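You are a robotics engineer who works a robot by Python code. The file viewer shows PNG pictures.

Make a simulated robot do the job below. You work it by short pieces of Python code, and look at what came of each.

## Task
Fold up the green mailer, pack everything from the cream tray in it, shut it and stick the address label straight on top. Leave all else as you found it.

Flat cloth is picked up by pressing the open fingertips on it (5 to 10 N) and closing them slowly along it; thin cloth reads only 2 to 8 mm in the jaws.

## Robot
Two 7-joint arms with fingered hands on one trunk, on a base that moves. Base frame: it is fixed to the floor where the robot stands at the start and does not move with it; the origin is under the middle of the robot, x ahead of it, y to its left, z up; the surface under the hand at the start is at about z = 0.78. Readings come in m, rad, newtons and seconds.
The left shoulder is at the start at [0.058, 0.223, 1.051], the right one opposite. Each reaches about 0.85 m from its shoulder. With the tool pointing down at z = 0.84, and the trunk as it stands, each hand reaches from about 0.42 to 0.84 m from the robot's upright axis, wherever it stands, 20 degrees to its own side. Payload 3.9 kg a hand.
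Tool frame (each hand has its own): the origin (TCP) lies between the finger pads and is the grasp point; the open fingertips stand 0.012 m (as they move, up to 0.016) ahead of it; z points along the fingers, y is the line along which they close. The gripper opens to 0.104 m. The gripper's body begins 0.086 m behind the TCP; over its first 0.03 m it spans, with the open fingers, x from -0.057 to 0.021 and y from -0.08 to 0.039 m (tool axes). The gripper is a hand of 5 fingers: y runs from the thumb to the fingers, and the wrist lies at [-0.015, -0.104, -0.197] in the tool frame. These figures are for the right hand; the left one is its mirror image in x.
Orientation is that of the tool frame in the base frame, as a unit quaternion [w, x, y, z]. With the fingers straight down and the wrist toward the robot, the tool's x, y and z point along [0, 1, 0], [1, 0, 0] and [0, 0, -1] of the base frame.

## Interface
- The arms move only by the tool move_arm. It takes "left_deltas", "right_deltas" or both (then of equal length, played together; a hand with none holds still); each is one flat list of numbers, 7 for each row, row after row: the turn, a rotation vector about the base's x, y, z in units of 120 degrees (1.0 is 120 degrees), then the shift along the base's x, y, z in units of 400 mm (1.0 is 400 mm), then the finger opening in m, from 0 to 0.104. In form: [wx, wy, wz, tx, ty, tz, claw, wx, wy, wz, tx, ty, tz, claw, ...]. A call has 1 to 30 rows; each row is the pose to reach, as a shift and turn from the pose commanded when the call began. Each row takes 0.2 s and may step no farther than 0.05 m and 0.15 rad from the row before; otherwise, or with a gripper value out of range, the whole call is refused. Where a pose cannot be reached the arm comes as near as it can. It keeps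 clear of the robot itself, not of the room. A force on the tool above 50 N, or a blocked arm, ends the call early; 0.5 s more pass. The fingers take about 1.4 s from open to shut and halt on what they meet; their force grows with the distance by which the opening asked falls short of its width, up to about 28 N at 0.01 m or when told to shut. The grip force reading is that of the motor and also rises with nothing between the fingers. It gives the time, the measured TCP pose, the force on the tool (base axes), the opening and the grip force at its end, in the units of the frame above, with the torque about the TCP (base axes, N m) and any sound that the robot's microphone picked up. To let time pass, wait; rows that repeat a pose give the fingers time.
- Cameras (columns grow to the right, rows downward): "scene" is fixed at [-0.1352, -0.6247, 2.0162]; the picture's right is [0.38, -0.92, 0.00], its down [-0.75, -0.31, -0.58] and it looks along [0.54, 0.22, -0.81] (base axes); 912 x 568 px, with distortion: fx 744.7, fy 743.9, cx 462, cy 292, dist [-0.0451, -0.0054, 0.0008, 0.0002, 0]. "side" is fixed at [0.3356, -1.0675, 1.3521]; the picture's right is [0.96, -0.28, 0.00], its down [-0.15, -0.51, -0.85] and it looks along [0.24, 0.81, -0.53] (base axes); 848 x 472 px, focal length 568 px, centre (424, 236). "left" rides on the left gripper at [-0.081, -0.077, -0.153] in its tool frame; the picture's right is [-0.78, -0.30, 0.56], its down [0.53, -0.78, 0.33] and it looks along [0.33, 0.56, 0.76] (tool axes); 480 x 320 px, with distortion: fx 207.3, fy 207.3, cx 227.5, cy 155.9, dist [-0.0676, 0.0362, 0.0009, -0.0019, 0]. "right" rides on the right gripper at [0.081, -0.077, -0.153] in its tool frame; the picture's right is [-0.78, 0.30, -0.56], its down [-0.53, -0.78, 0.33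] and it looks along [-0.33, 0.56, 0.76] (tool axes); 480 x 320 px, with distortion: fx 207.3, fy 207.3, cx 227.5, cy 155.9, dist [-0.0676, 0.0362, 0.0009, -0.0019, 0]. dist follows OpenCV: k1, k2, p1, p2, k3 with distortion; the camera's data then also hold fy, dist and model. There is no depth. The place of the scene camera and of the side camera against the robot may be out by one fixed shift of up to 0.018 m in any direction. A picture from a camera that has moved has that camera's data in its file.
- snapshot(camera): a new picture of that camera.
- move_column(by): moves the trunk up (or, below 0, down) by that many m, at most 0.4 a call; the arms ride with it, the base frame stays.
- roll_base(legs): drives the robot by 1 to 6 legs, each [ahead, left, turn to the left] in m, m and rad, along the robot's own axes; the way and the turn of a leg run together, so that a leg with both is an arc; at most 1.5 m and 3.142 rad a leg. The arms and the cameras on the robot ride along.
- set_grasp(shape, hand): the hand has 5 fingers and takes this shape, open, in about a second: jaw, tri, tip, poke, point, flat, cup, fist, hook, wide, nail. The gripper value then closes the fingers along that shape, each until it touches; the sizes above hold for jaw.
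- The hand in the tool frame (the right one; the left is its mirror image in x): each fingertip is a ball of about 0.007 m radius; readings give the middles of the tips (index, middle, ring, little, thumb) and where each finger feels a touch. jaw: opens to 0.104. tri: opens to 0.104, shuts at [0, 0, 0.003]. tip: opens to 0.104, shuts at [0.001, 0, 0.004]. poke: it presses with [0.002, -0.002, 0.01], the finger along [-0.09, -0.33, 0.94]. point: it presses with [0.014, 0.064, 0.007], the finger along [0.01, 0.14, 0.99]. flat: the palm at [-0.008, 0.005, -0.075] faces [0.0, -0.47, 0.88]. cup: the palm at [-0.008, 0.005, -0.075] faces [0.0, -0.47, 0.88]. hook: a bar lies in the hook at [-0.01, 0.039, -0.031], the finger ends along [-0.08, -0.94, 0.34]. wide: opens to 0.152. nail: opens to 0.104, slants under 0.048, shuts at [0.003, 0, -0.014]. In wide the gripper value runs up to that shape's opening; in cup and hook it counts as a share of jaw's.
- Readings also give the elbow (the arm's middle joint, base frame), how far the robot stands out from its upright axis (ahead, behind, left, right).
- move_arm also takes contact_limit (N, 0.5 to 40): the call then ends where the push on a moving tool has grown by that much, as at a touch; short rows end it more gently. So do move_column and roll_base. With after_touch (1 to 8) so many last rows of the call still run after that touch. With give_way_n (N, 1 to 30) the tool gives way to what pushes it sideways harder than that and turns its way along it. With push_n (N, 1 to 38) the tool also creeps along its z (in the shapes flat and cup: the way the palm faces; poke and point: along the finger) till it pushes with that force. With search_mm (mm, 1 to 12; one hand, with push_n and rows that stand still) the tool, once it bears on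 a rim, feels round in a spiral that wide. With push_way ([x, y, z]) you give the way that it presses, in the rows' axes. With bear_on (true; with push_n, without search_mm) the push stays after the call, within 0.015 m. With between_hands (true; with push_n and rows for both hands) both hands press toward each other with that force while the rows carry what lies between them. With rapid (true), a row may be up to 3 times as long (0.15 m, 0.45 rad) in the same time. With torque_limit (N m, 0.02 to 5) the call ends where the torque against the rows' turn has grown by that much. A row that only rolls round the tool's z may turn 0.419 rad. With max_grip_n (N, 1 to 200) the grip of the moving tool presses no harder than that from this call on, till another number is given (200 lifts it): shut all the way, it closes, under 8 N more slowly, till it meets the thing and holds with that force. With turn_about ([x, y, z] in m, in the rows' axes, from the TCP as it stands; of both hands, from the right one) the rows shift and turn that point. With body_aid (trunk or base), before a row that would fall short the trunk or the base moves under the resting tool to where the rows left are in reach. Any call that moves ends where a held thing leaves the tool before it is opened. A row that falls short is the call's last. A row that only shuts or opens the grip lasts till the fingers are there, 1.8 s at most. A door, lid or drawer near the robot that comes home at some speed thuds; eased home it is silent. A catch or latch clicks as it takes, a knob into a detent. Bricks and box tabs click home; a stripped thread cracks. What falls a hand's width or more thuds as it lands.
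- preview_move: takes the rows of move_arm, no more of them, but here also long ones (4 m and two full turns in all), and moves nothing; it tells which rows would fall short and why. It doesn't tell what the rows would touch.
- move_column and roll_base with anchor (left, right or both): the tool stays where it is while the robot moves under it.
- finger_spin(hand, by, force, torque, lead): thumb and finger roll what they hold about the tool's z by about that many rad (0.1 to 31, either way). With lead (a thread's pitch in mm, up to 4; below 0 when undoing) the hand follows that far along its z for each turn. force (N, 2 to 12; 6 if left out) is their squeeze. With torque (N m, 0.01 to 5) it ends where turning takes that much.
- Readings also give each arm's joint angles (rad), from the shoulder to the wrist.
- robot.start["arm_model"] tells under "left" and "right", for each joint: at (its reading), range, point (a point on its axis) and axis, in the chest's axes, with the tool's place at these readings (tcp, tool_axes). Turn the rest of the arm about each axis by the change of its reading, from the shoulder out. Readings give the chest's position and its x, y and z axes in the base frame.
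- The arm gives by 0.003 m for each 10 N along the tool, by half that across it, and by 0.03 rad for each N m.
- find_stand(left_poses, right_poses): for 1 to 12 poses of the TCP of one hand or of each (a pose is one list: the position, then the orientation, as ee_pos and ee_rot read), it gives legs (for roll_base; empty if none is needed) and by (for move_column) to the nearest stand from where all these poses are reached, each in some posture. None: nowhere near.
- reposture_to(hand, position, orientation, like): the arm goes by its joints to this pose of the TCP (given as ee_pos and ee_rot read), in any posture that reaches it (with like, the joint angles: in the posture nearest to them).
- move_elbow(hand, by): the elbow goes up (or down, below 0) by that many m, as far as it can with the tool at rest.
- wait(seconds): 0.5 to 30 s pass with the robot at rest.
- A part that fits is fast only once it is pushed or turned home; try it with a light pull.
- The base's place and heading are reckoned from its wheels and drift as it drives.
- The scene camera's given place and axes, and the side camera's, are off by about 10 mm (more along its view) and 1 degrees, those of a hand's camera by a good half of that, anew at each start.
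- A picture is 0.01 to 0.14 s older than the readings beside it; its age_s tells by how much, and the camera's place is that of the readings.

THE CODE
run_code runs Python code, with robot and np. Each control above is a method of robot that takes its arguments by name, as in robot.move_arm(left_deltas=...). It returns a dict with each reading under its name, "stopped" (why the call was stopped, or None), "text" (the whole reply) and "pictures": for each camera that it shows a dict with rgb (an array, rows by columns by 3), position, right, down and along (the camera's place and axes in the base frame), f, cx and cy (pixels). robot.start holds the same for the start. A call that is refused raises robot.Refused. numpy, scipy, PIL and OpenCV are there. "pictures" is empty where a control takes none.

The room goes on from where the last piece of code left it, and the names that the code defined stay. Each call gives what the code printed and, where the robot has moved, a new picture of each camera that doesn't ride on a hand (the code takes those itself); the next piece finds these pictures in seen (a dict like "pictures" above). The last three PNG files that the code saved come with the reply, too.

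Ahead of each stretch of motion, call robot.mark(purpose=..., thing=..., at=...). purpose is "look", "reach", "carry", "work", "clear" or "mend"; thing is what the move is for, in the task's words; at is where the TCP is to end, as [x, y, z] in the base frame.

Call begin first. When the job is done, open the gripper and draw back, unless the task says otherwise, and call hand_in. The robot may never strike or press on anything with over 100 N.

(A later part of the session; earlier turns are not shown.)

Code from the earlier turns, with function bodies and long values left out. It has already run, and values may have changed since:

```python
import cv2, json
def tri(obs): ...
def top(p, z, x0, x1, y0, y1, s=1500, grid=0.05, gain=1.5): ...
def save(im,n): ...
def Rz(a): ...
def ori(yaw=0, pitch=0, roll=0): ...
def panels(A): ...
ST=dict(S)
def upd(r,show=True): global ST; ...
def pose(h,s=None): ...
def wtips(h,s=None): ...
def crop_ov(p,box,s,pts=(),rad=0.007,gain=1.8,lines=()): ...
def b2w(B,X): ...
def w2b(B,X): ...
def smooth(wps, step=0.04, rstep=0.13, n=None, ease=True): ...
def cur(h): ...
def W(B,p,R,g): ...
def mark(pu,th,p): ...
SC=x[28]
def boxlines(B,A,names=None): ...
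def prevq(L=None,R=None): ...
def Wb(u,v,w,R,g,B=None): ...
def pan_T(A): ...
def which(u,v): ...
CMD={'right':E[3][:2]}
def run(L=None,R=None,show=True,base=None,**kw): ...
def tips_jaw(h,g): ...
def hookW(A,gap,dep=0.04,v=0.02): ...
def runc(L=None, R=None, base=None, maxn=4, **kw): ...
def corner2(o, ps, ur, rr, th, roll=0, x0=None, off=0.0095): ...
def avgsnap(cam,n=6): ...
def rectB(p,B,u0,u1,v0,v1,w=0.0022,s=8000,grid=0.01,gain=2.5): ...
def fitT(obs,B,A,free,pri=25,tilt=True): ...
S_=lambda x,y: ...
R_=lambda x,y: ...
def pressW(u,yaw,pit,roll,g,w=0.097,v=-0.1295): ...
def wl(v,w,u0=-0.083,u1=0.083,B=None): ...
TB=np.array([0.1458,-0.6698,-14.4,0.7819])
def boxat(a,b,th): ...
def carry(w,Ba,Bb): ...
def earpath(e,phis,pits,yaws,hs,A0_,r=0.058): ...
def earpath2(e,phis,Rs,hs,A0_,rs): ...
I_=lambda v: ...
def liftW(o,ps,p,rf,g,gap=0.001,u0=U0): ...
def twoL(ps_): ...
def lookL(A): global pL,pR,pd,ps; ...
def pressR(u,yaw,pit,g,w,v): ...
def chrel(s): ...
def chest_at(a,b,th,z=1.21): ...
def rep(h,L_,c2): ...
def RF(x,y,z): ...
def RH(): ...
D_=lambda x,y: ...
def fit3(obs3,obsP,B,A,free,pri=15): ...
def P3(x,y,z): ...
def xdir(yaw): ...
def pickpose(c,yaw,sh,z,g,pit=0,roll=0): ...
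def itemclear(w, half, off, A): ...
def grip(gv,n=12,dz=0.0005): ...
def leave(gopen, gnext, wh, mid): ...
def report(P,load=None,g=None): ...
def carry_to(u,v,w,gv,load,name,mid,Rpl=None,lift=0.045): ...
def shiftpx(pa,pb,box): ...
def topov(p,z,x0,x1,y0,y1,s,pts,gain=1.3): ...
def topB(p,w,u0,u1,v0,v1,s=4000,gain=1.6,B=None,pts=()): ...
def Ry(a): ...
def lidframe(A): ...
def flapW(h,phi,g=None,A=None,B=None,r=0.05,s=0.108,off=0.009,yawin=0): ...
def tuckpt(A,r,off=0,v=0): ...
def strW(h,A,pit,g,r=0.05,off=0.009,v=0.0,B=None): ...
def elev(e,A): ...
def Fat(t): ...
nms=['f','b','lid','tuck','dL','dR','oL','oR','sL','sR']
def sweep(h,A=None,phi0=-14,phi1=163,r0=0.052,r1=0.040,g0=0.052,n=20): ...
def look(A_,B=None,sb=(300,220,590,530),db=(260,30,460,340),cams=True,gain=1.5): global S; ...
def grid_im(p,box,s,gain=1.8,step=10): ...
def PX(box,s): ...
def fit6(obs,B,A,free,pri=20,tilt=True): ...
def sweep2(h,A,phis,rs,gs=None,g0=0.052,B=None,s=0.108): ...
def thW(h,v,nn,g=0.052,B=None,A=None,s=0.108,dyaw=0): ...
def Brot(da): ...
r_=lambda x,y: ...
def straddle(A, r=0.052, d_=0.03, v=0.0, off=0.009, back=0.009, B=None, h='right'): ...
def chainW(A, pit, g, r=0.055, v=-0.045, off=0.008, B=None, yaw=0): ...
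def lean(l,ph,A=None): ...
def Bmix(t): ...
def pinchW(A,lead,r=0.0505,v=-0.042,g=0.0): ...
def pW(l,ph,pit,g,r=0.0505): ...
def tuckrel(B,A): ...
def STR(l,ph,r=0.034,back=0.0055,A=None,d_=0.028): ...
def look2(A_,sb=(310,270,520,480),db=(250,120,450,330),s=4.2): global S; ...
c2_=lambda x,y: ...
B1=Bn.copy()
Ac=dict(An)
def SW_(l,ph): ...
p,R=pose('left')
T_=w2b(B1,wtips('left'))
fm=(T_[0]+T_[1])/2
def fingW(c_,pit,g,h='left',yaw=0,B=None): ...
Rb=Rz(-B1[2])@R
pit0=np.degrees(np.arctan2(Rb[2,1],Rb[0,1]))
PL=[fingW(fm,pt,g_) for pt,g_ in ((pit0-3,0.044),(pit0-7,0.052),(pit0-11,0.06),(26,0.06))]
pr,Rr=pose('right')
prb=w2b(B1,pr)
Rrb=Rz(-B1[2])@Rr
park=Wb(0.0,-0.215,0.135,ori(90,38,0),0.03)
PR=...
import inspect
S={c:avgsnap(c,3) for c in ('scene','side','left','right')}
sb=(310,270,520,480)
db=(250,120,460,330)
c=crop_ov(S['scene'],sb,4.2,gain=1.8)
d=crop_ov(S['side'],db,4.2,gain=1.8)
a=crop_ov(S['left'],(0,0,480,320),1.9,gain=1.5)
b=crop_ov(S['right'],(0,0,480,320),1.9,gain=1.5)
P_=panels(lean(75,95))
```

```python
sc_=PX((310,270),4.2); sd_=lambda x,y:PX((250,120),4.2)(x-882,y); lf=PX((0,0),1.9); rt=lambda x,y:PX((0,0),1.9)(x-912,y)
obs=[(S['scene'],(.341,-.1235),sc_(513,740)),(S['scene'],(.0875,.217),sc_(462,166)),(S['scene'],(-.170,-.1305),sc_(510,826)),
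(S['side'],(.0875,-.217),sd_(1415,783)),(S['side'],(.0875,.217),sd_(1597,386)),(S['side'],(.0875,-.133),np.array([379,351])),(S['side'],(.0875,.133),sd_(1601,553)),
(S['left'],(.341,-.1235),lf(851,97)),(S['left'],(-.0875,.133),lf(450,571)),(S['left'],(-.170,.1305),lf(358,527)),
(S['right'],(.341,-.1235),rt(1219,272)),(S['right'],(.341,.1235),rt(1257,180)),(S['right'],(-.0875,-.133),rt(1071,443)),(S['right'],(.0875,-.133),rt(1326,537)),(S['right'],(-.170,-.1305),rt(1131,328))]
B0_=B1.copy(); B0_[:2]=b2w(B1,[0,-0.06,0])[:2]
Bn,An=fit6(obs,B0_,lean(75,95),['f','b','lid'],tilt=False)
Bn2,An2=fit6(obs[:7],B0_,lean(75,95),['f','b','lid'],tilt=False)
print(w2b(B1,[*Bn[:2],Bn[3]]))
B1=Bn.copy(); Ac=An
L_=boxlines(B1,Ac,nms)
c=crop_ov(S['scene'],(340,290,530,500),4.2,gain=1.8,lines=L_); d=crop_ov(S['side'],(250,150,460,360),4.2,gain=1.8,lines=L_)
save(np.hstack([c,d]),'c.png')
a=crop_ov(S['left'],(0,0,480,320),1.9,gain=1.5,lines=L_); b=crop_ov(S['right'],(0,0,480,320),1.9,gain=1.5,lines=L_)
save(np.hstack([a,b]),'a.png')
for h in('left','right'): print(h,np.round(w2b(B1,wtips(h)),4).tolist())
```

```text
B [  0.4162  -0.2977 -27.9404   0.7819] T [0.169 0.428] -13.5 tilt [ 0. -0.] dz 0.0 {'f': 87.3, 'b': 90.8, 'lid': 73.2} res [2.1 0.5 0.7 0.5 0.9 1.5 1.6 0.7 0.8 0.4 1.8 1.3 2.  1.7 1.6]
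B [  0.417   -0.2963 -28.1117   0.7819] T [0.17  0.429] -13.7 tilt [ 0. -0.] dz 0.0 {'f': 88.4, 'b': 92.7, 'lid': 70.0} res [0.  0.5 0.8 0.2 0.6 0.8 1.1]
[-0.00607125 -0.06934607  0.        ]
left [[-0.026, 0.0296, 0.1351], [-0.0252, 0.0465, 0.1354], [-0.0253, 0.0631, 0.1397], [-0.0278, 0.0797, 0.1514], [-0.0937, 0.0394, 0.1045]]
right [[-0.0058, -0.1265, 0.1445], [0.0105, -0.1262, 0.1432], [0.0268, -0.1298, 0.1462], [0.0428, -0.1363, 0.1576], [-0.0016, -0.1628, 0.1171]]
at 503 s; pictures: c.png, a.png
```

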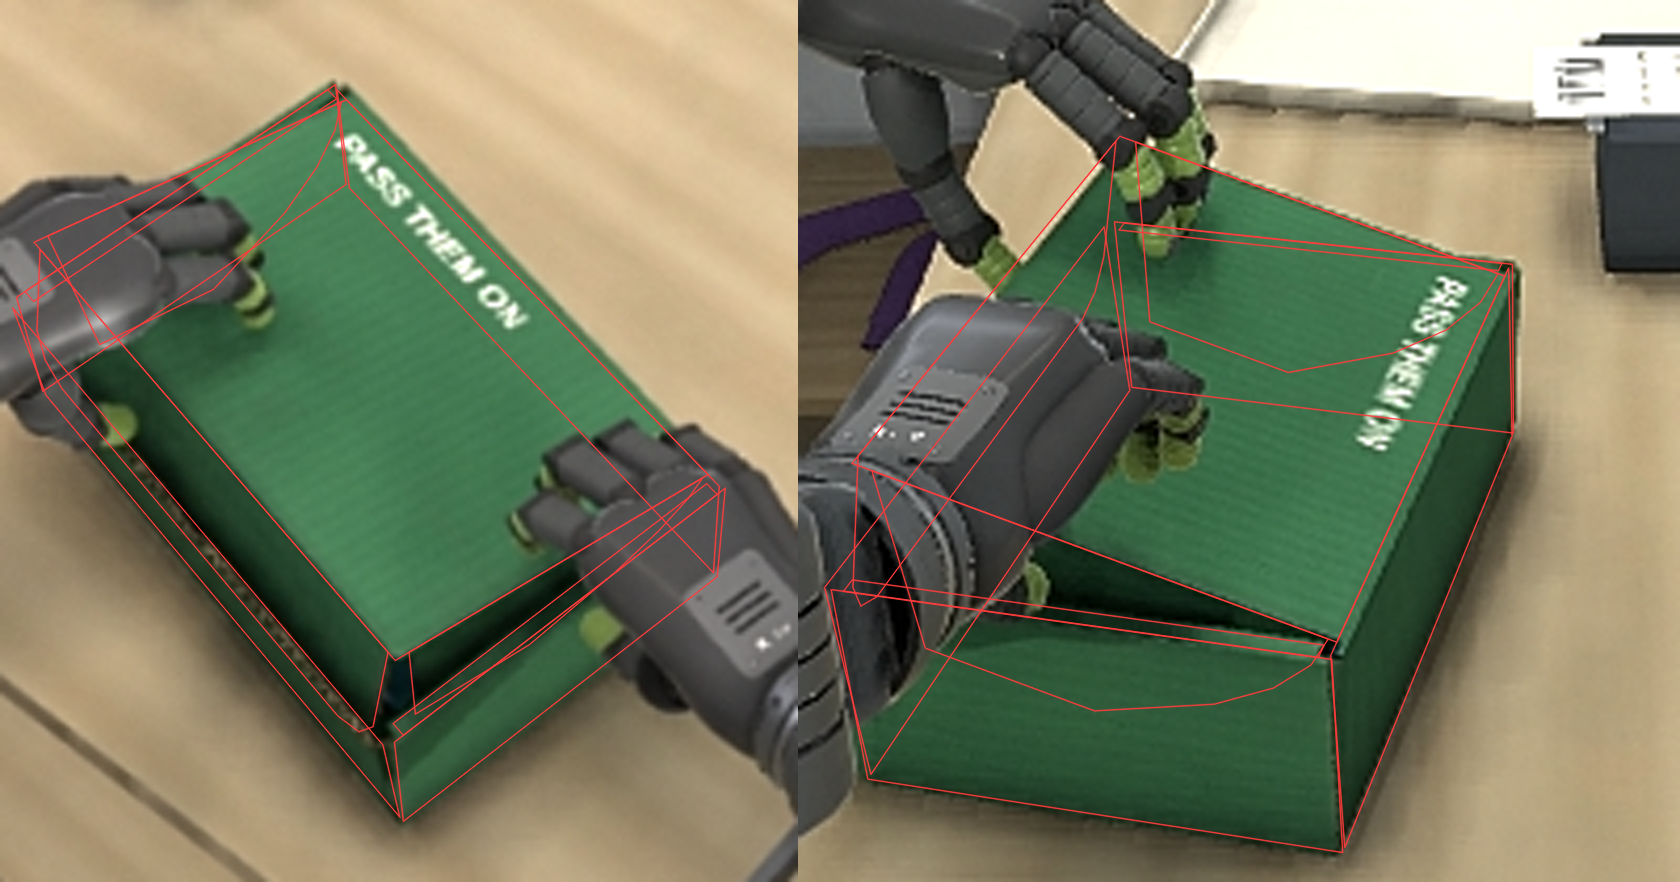

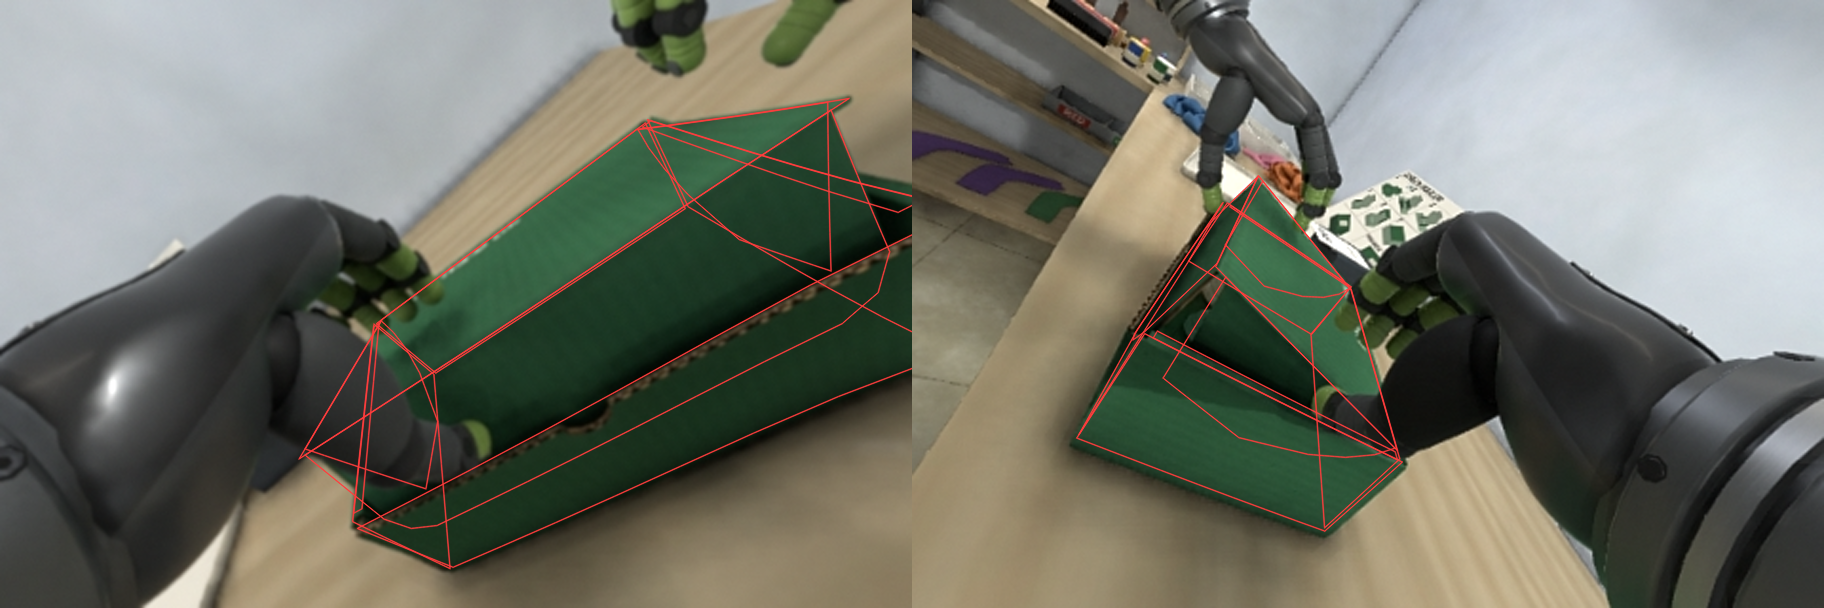

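```python
def lidpt(ang,r=0.142,off=0.008,v=0.005):
    a=np.radians(ang); return np.array([0.0855-r*np.cos(a)+off*np.sin(a),v,0.084+r*np.sin(a)+off*np.cos(a)])
w0=cur('left'); w1=fingW(lidpt(17.5),26,0.062)
P1=smooth([w0,w1],step=0.02)
P2=[fingW(lidpt(a),26,0.062) for a in np.linspace(16,-1.2,9)]
print(len(P1),prevq(L=P1+P2))
for w in (P1[-1],P2[-1]): print(np.round(w2b(B1,w[0]+tips_jaw('left',0.062)@w[1].T),4).tolist())
mark('reach','lid of the green mailer',w1[0])
r=run(L=P1)
mark('work','lid of the green mailer',P2[-1][0])
r=run(L=P2,contact_limit=9)
print(np.round(w2b(B1,wtips('left')),4).tolist())
look2(lean(90,92),sb=(340,290,540,500),db=(250,150,460,360))
```

```text
3 every row is in reach
[[-0.0477, -0.0035, 0.1346], [-0.0474, 0.0135, 0.1341], [-0.0482, 0.0301, 0.1381], [-0.0545, 0.0451, 0.1487], [-0.1173, 0.0025, 0.1017]]
[[-0.0568, -0.0035, 0.0893], [-0.0565, 0.0135, 0.0888], [-0.0574, 0.0301, 0.0928], [-0.0636, 0.0451, 0.1034], [-0.1264, 0.0025, 0.0564]]
t 503.5 stopped: None
  left [0.3432, -0.2566, 0.9019] F [0.2, -0.1, 0.2] M [0.0, 0.03, -0.01] g 0.0622 0.1 el [0.3527, 0.095, 1.0289]
  right [0.3468, -0.4264, 0.9154] F [-0.6, -0.5, 0.0] M [0.01, -0.04, 0.02] g 0.0292 0.1 el [-0.0396, -0.6374, 1.038]
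  | left joints allow a turn about the tool's z of: [1.745, -0.349]
t 505.9 stopped: None
  left [0.3351, -0.252, 0.8587] F [0.0, 0.7, -0.3] M [-0.01, -0.05, 0.0] g 0.0629 0.0 el [0.3464, 0.1018, 1.0105]
  right [0.3466, -0.4262, 0.9155] F [0.5, -0.1, -0.5] M [-0.01, 0.0, 0.01] g 0.0292 0.0 el [-0.0396, -0.6374, 1.038]
  | left_touch: [-, [0.0096, 0.0375, 0.0115], -, -, -]
  | left joints allow a turn about the tool's z of: [1.92, -0.873]
[[-0.0574, -0.0037, 0.0901], [-0.0567, 0.0137, 0.0902], [-0.0593, 0.0294, 0.0937], [-0.0612, 0.0455, 0.1055], [-0.1269, 0.0021, 0.0567]]
at 506 s; pictures: scene, side, c.png, a.png
```

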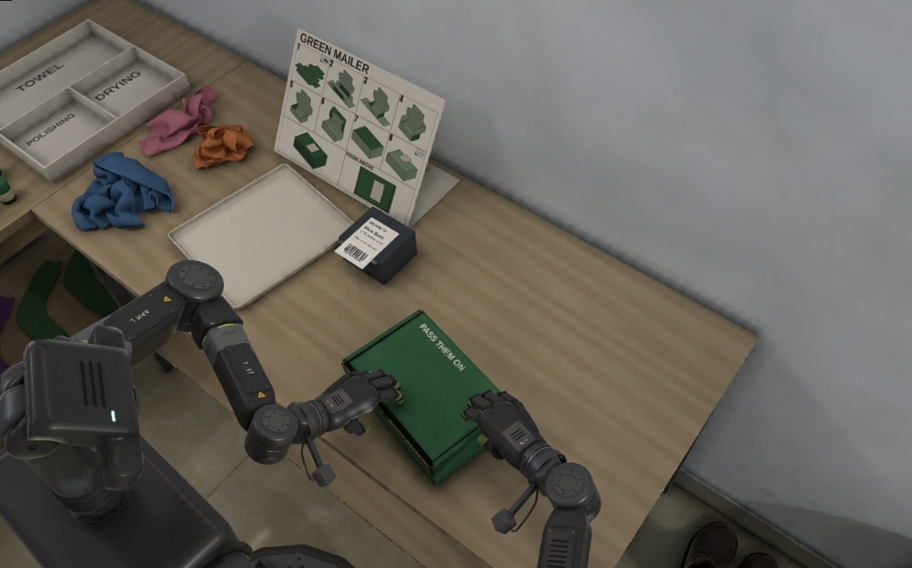

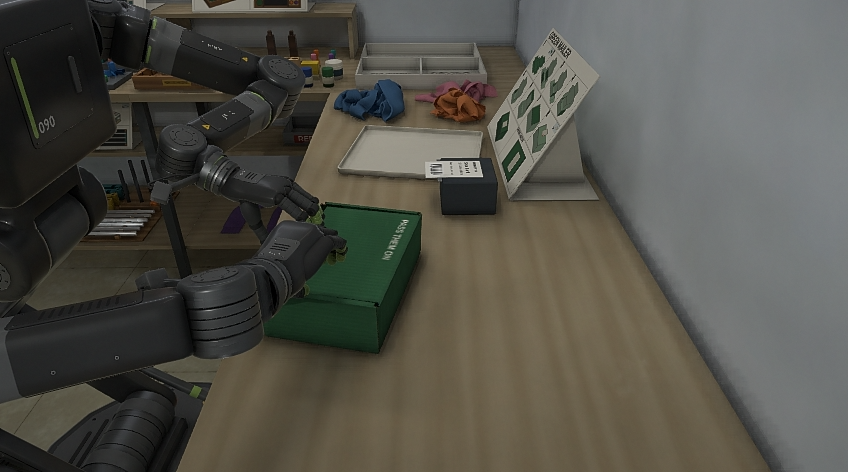

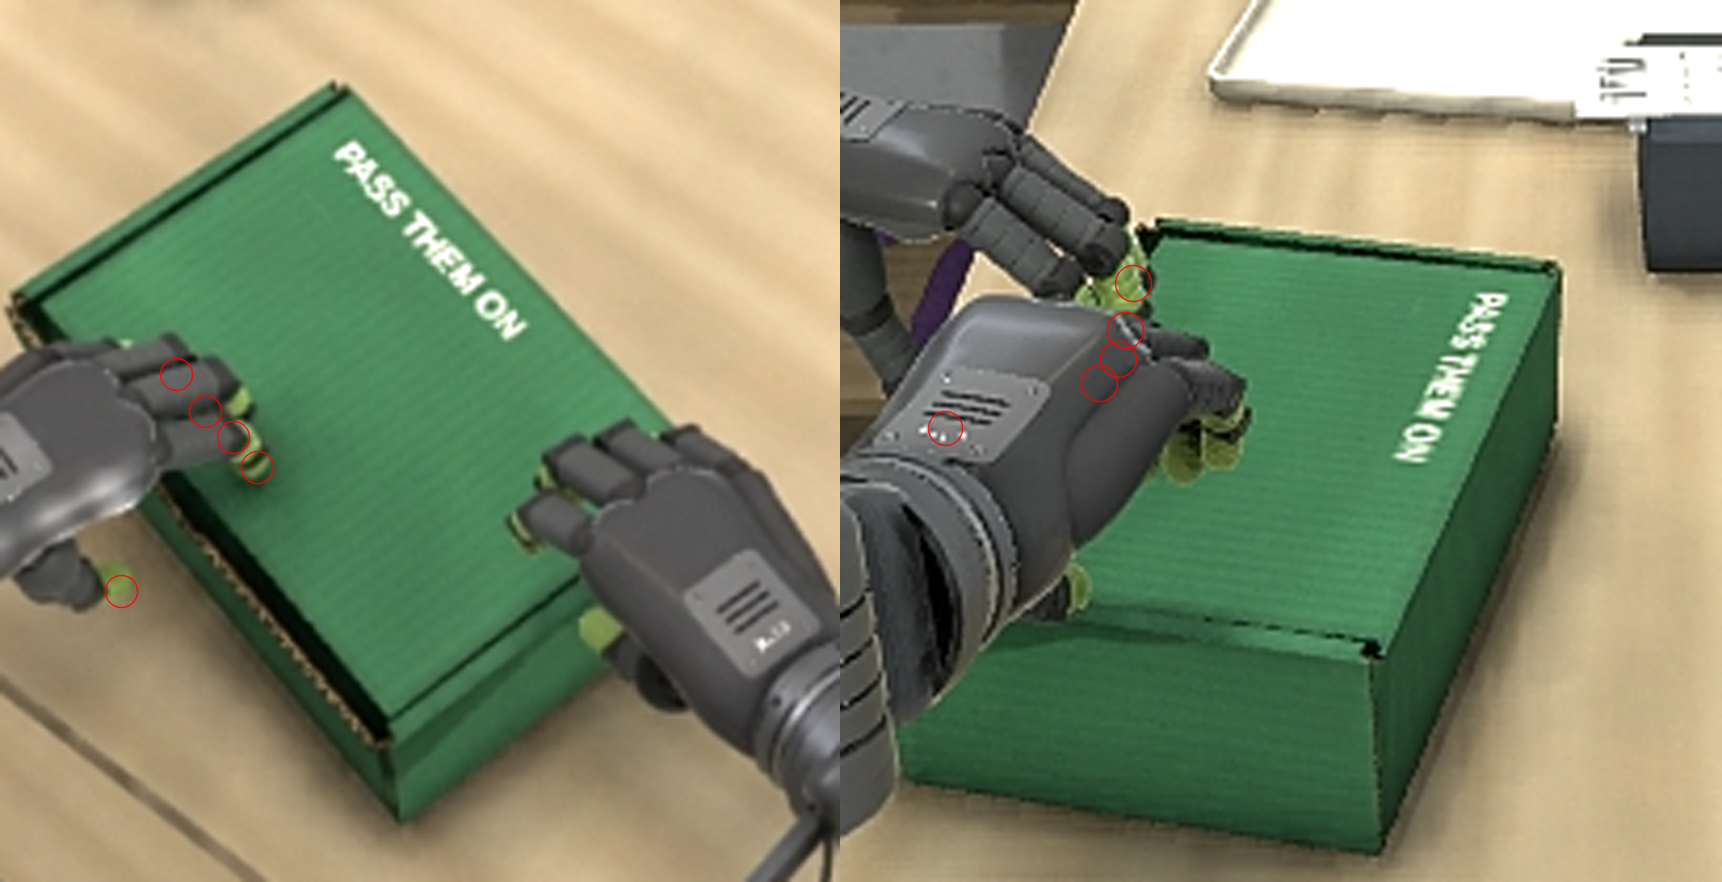

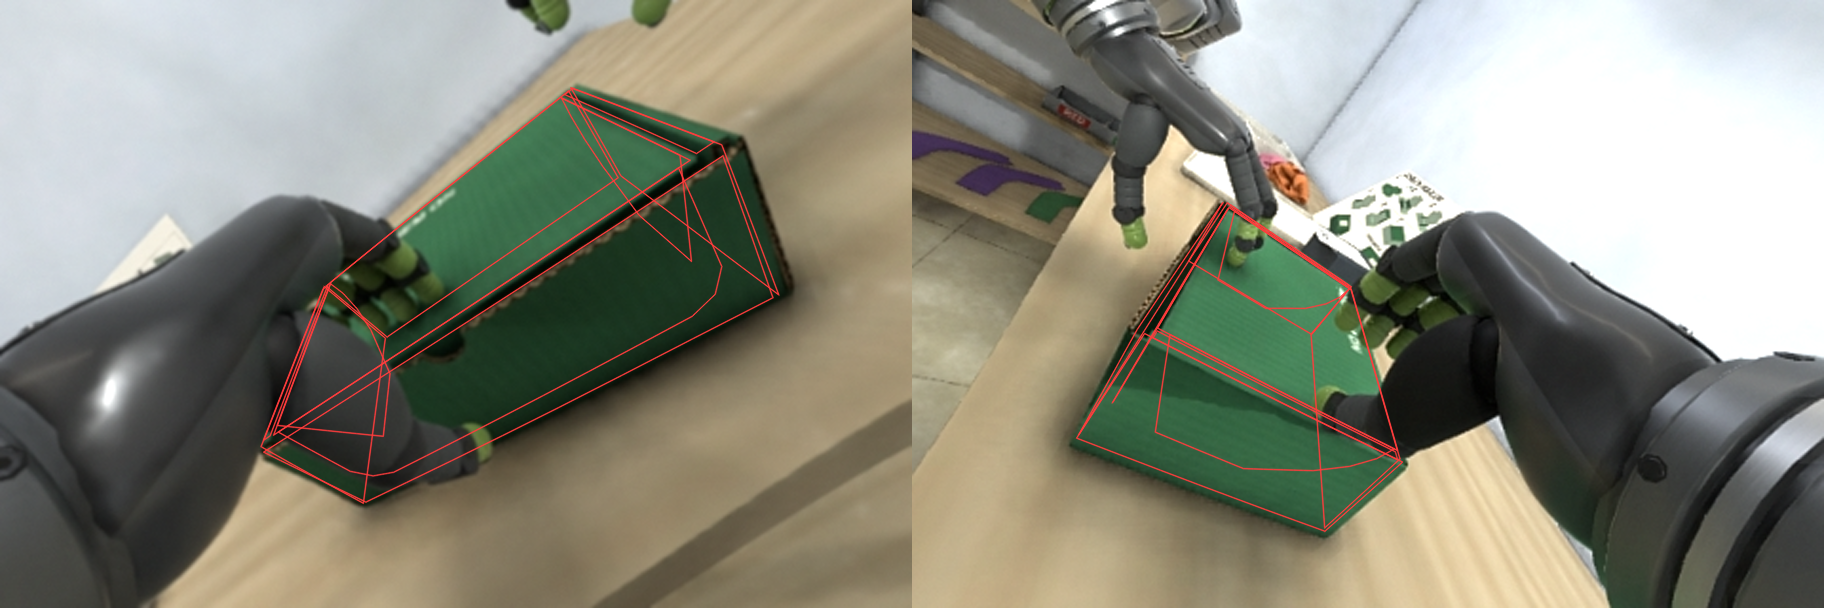

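```python
P2=[fingW(lidpt(a),26,0.062) for a in np.linspace(-2,-4.4,4)]
mark('work','lid of the green mailer',P2[-1][0])
r=run(L=P2,contact_limit=4,base='cmd')
print(np.round(w2b(B1,wtips('left')),4).tolist())
look2(lean(90,92),sb=(340,290,540,500),db=(250,150,460,360))
```

```text
t 507.5 stopped: stopped in row 4 (left hand): the force on the tool changed by as much as was asked; the commanded pose now lies on the row's line, as far along as the tool got
  left [0.3359, -0.2515, 0.8559] F [0.1, -0.3, 1.0] M [-0.02, -0.04, 0.02] g 0.0619 0.1 el [0.3428, 0.1026, 1.0055]
  right [0.3469, -0.4263, 0.9154] F [-0.2, -0.5, 0.8] M [-0.01, 0.02, -0.01] g 0.0292 0.0 el [-0.0396, -0.6374, 1.038]
  | left_touch: [-, [0.0099, 0.0359, 0.0119], -, -, -]
  | left joints allow a turn about the tool's z of: [1.92, -1.047]
  | stopped in row 4 (left hand): the force on the tool changed by as much as was asked; the commanded pose now lies on the row's line, as far along as the tool got
[[-0.057, -0.0027, 0.0874], [-0.0582, 0.0129, 0.0869], [-0.059, 0.0303, 0.0911], [-0.061, 0.0464, 0.1029], [-0.1263, 0.0029, 0.0537]]
at 507 s; pictures: scene, side, c.png, a.png
```

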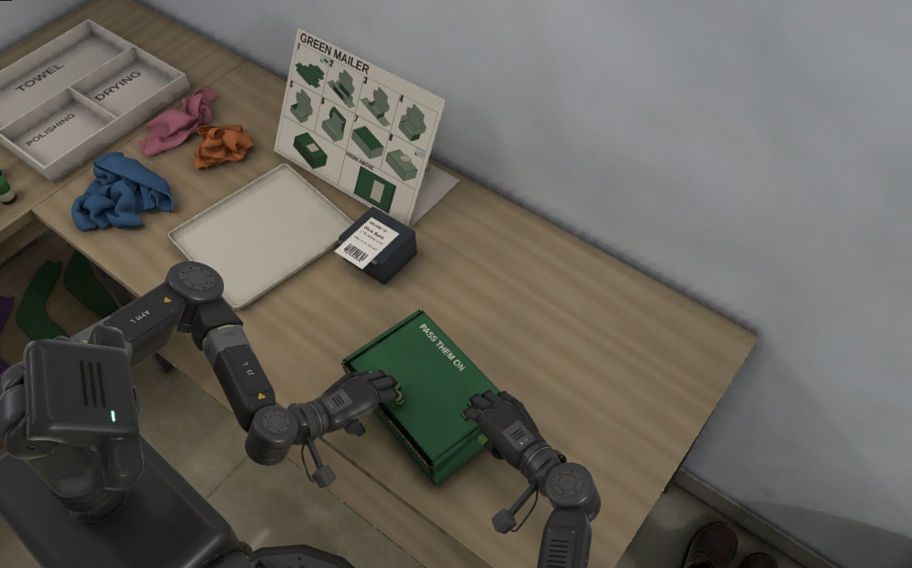

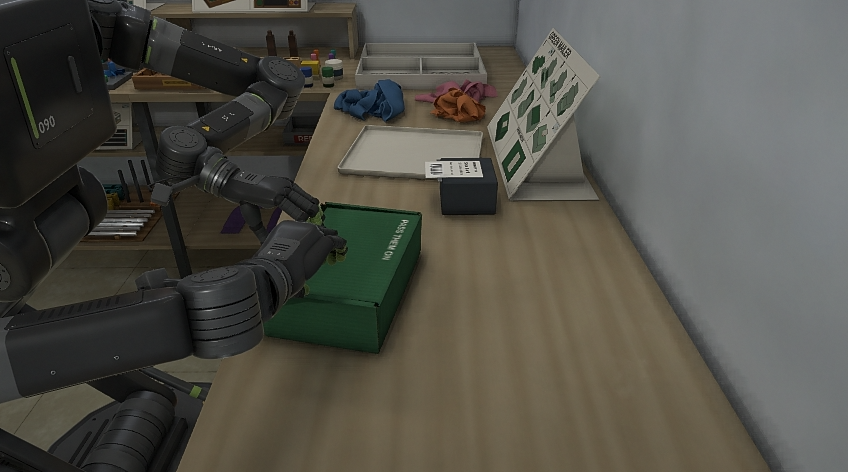

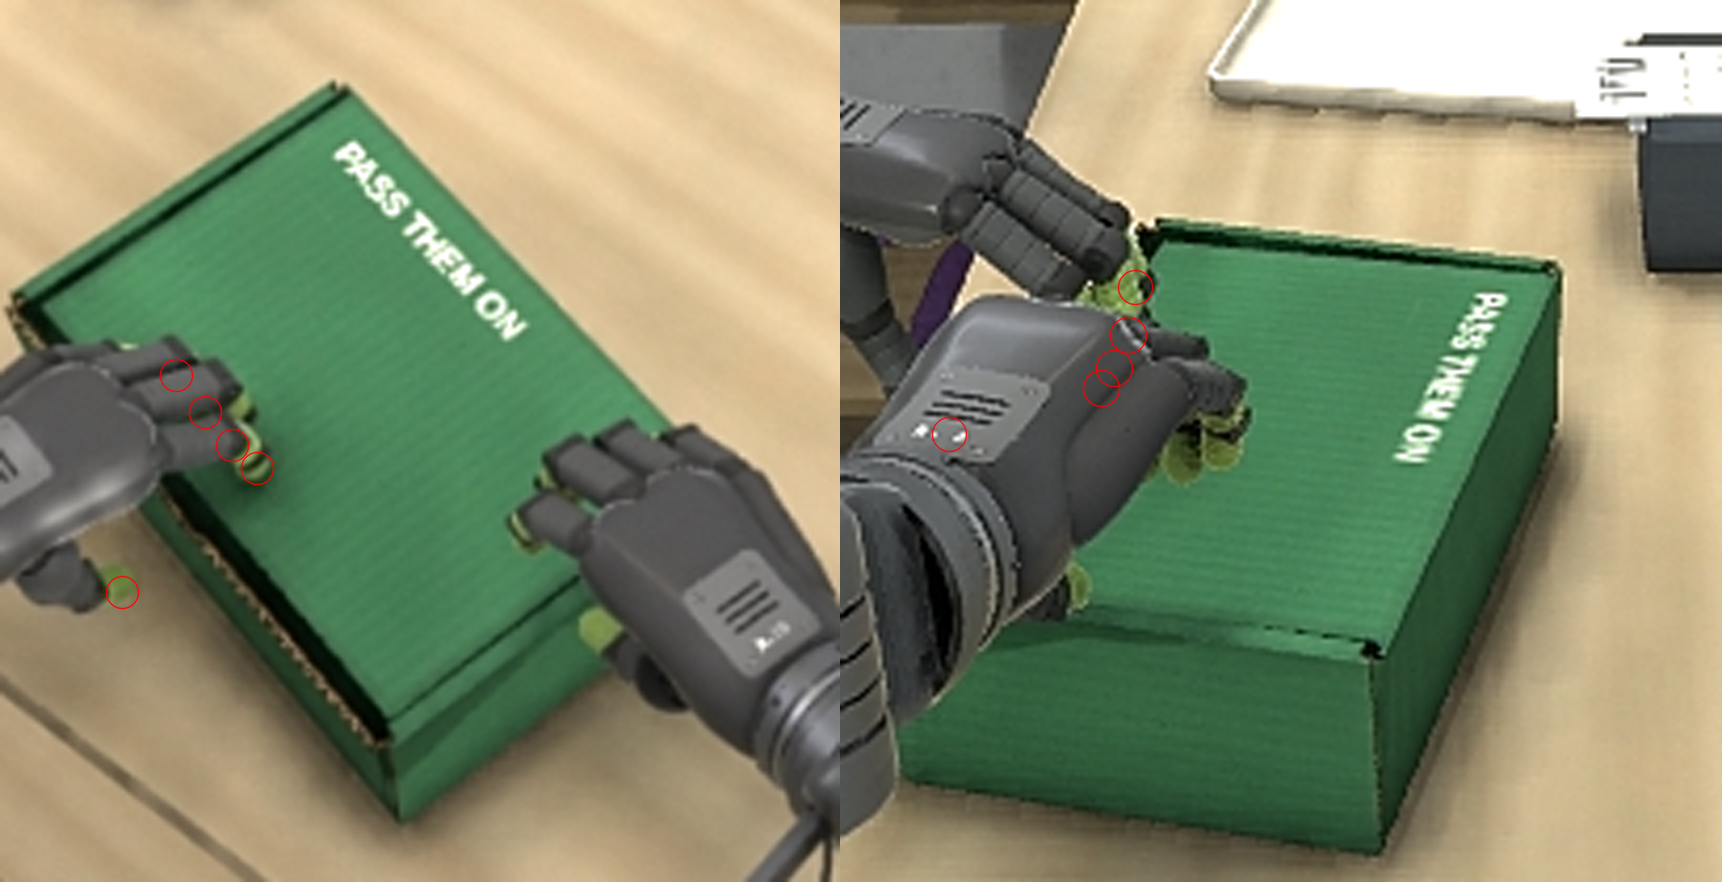

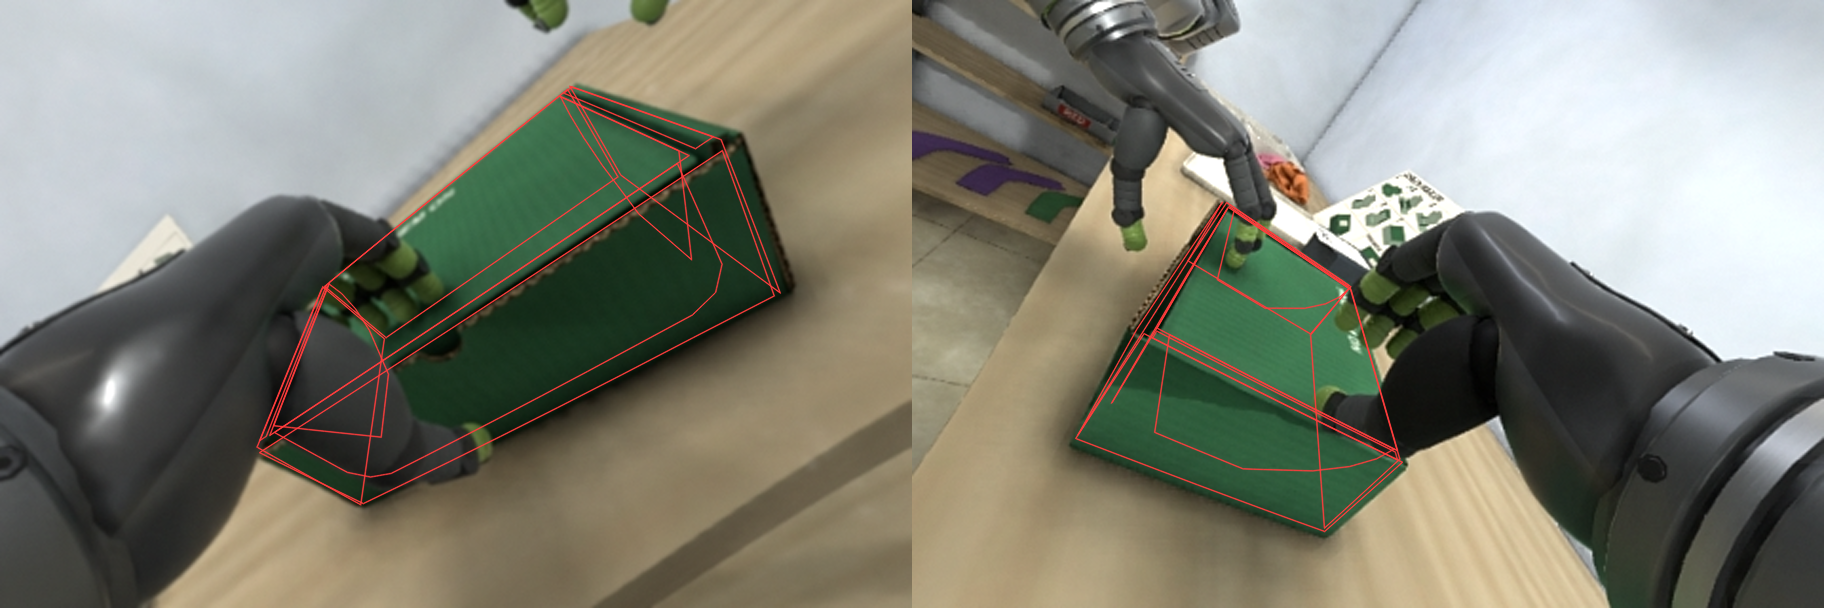

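```python
SA={c:avgsnap(c,10) for c in ('scene','side')}
a=crop_ov(SA['scene'],(325,195,425,295),9,gain=1.15); b=crop_ov(SA['side'],(410,135,510,235),9,gain=1.15)
save(np.hstack([a,b]),'a.png')
a=crop_ov(SA['scene'],(335,120,445,230),8,gain=1.4); b=crop_ov(SA['side'],(475,95,585,205),8,gain=1.4)
save(np.hstack([a,b]),'c.png')
```

```text
at 507 s; pictures: a.png, c.png
```

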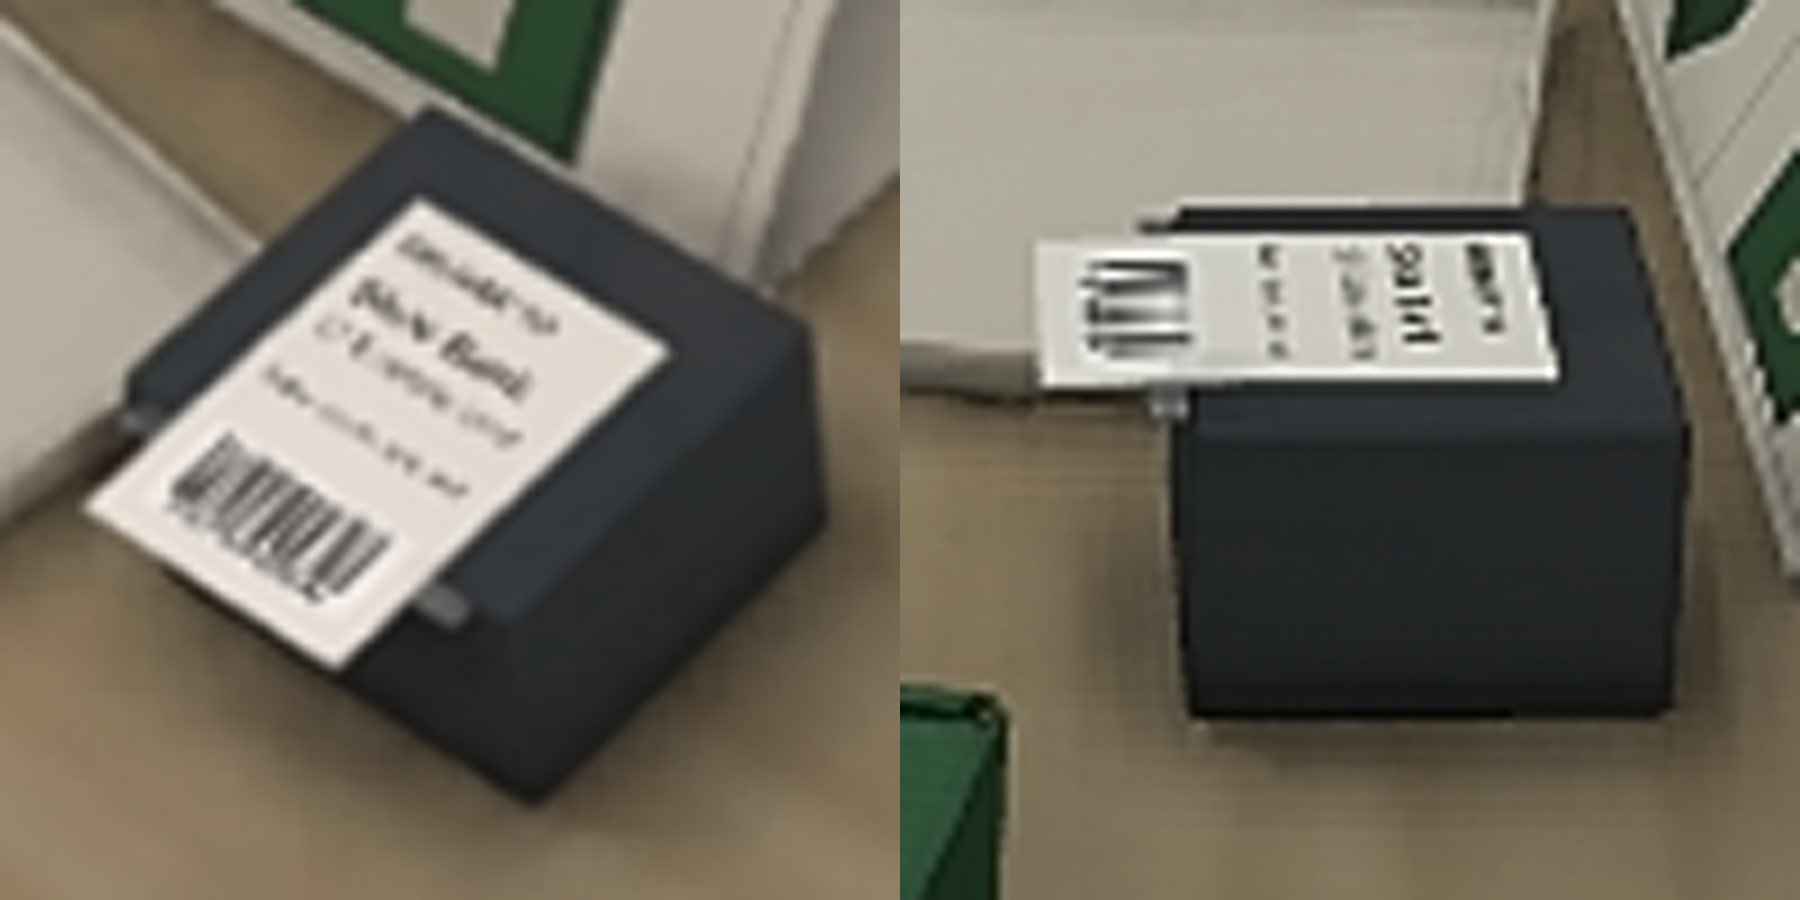

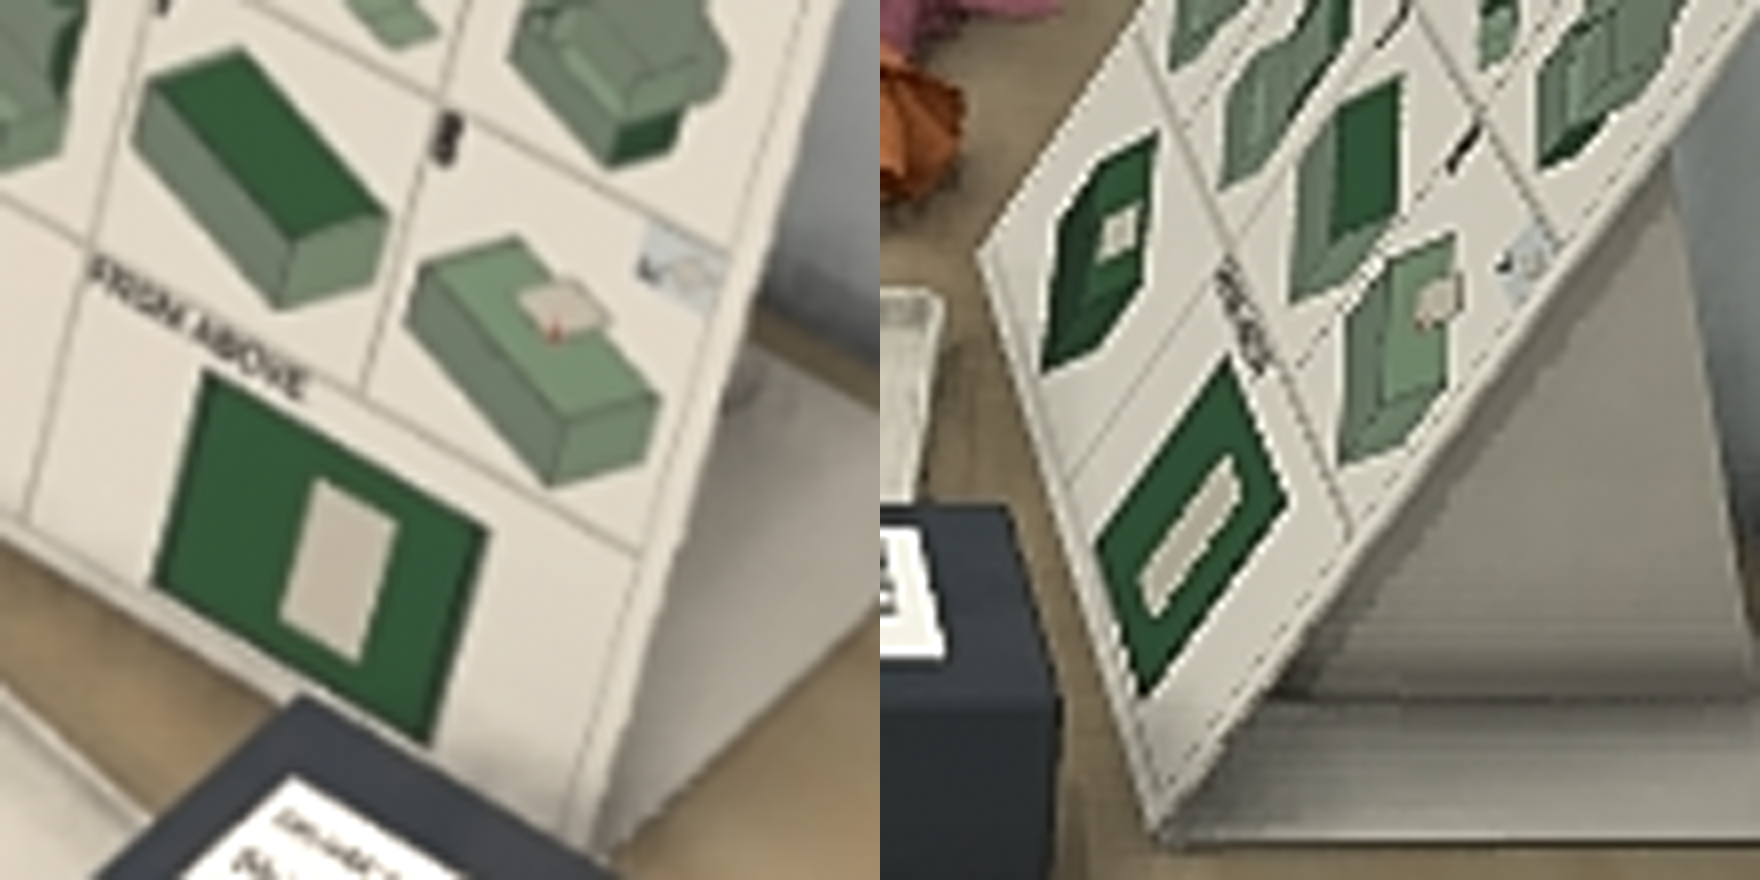

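```python
a9=PX((325,195),9); b9=lambda x,y:PX((410,135),9)(x-900,y)
cs=[((82,510),(1034,241)),((418,197),(1529,233)),((674,352),(1560,380)),((337,673),(1040,388))]
LC=[]
for p_,q_ in cs:
    X,e=tri([(SA['scene'],a9(*p_)),(SA['side'],b9(*q_))]); LC.append(X); print(np.round(X,4),np.round(w2b(TB,X),4),e)
LC=np.array(LC)
d=(LC[1]+LC[2]-LC[0]-LC[3])/2; e=(LC[0]+LC[1]-LC[2]-LC[3])/2
print('len',np.linalg.norm(d),np.degrees(np.arctan2(d[1],d[0])),'wid',np.linalg.norm(e),np.degrees(np.arctan2(e[1],e[0]))-90)
for p_,q_ in [((808,328),(1688,428)),((495,620),(1200,432)),((430,105),(1628,208)),((455,612),(1165,405))]:
    X,e=tri([(SA['scene'],a9(*p_)),(SA['side'],b9(*q_))]); print('disp',np.round(w2b(TB,X),4),e)
Hh=cv2.getPerspectiveTransform(np.float32([(205,372),(490,532),(430,742),(153,583)]),np.float32([(0.0875,0.133),(0.0875,-0.133),(-0.0875,-0.133),(-0.0875,0.133)]))
print(cv2.perspectiveTransform(np.float32([[(320,480),(398,524),(358,665),(281,620)]]),Hh).round(3))
save(topB(SA['scene'],0.083,-0.11,0.11,-0.15,0.15,s=4000,gain=1.9),'a.png')
print(ST['text'])
```

```text
[0.6265 0.0032 0.856 ] [0.2982 0.7714 0.0741] [array([ 0., -0.]), array([-0.,  0.])]
[ 0.7384 -0.0253  0.8569] [0.4137 0.7716 0.075 ] [array([-0.,  0.]), array([ 0., -0.])]
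[ 0.7174 -0.1016  0.8573] [0.4123 0.6925 0.0754] [array([-0. ,  0.1]), array([ 0.1, -0.1])]
[ 0.6068 -0.0715  0.8557] [0.2978 0.6941 0.0738] [array([ 0., -0.]), array([-0.,  0.])]
len 0.1150316335661175 -14.732680039652216 wid 0.0781771368519168 -15.06834937122477
disp [0.4382 0.6743 0.0724] [array([-0.,  0.]), array([ 0., -0.])]
disp [0.332  0.6777 0.0705] [array([ 0.1, -0.2]), array([-0.2,  0.1])]
disp [0.4391 0.7903 0.0726] [array([ 0. , -0.1]), array([-0.1,  0. ])]
disp [0.3252 0.6833 0.0749] [array([-0.1,  0.2]), array([ 0.2, -0.1])]
[[[ 0.057  0.015]
  [ 0.057 -0.058]
  [-0.061 -0.057]
  [-0.061  0.017]]]
time: 507.5
left_ee_pos: [0.3359, -0.2515, 0.8559]
left_ee_rot: [0.196, 0.834, 0.502, 0.12]
left_contact_force: [0.1, -0.3, 1.0]
left_moment: [-0.02, -0.04, 0.02]
left_grip_width: 0.0619
left_grasp_force: 0.1
left_shape: jaw
left_fingertips: [[-0.0059, 0.0379, 0.0039], [0.0097, 0.0365, 0.0039], [0.0272, 0.0377, -0.0002], [0.0433, 0.0412, -0.0116], [-0.0003, -0.0392, 0.0031]]
left_touch: [-, [0.0099, 0.0359, 0.0119], -, -, -]
left_joint angles: [1.178, 0.365, -1.768, 2.201, -0.087, -1.679, 1.649]
left_elbow: [0.3428, 0.1026, 1.0055]
right_ee_pos: [0.3469, -0.4263, 0.9154]
right_ee_rot: [0.073, 0.249, 0.918, 0.301]
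right_contact_force: [-0.2, -0.5, 0.8]
right_moment: [-0.01, 0.02, -0.01]
right_grip_width: 0.0292
right_grasp_force: 0.0
right_shape: jaw
right_fingertips: [[0.0059, 0.0223, 0.0029], [-0.0104, 0.0224, 0.0043], [-0.0268, 0.0219, -0.0001], [-0.0428, 0.024, -0.013], [-0.0001, -0.023, 0.0036]]
right_joint angles: [0.888, 1.065, -0.974, 1.637, 2.464, -0.892, -1.382]
right_elbow: [-0.0396, -0.6374, 1.038]
left joints allow a turn about the tool's z of: [1.92, -1.047]
trunk travel left (down, up): [-0.263, 0.129]
robot x, y, heading: [-0.048, -0.111, -0.3]
stands out: [0.528, 0.387, 0.386, 0.577]
chest position: [-0.059, -0.1111, 1.1464]
chest axes: [[0.9528, -0.2973, -0.0619], [0.2979, 0.9546, 0.0013], [0.0587, -0.0197, 0.9981]]
stopped in row 4 (left hand): the force on the tool changed by as much as was asked; the commanded pose now lies on the row's line, as far along as the tool got
at 507 s; pictures: a.png
```

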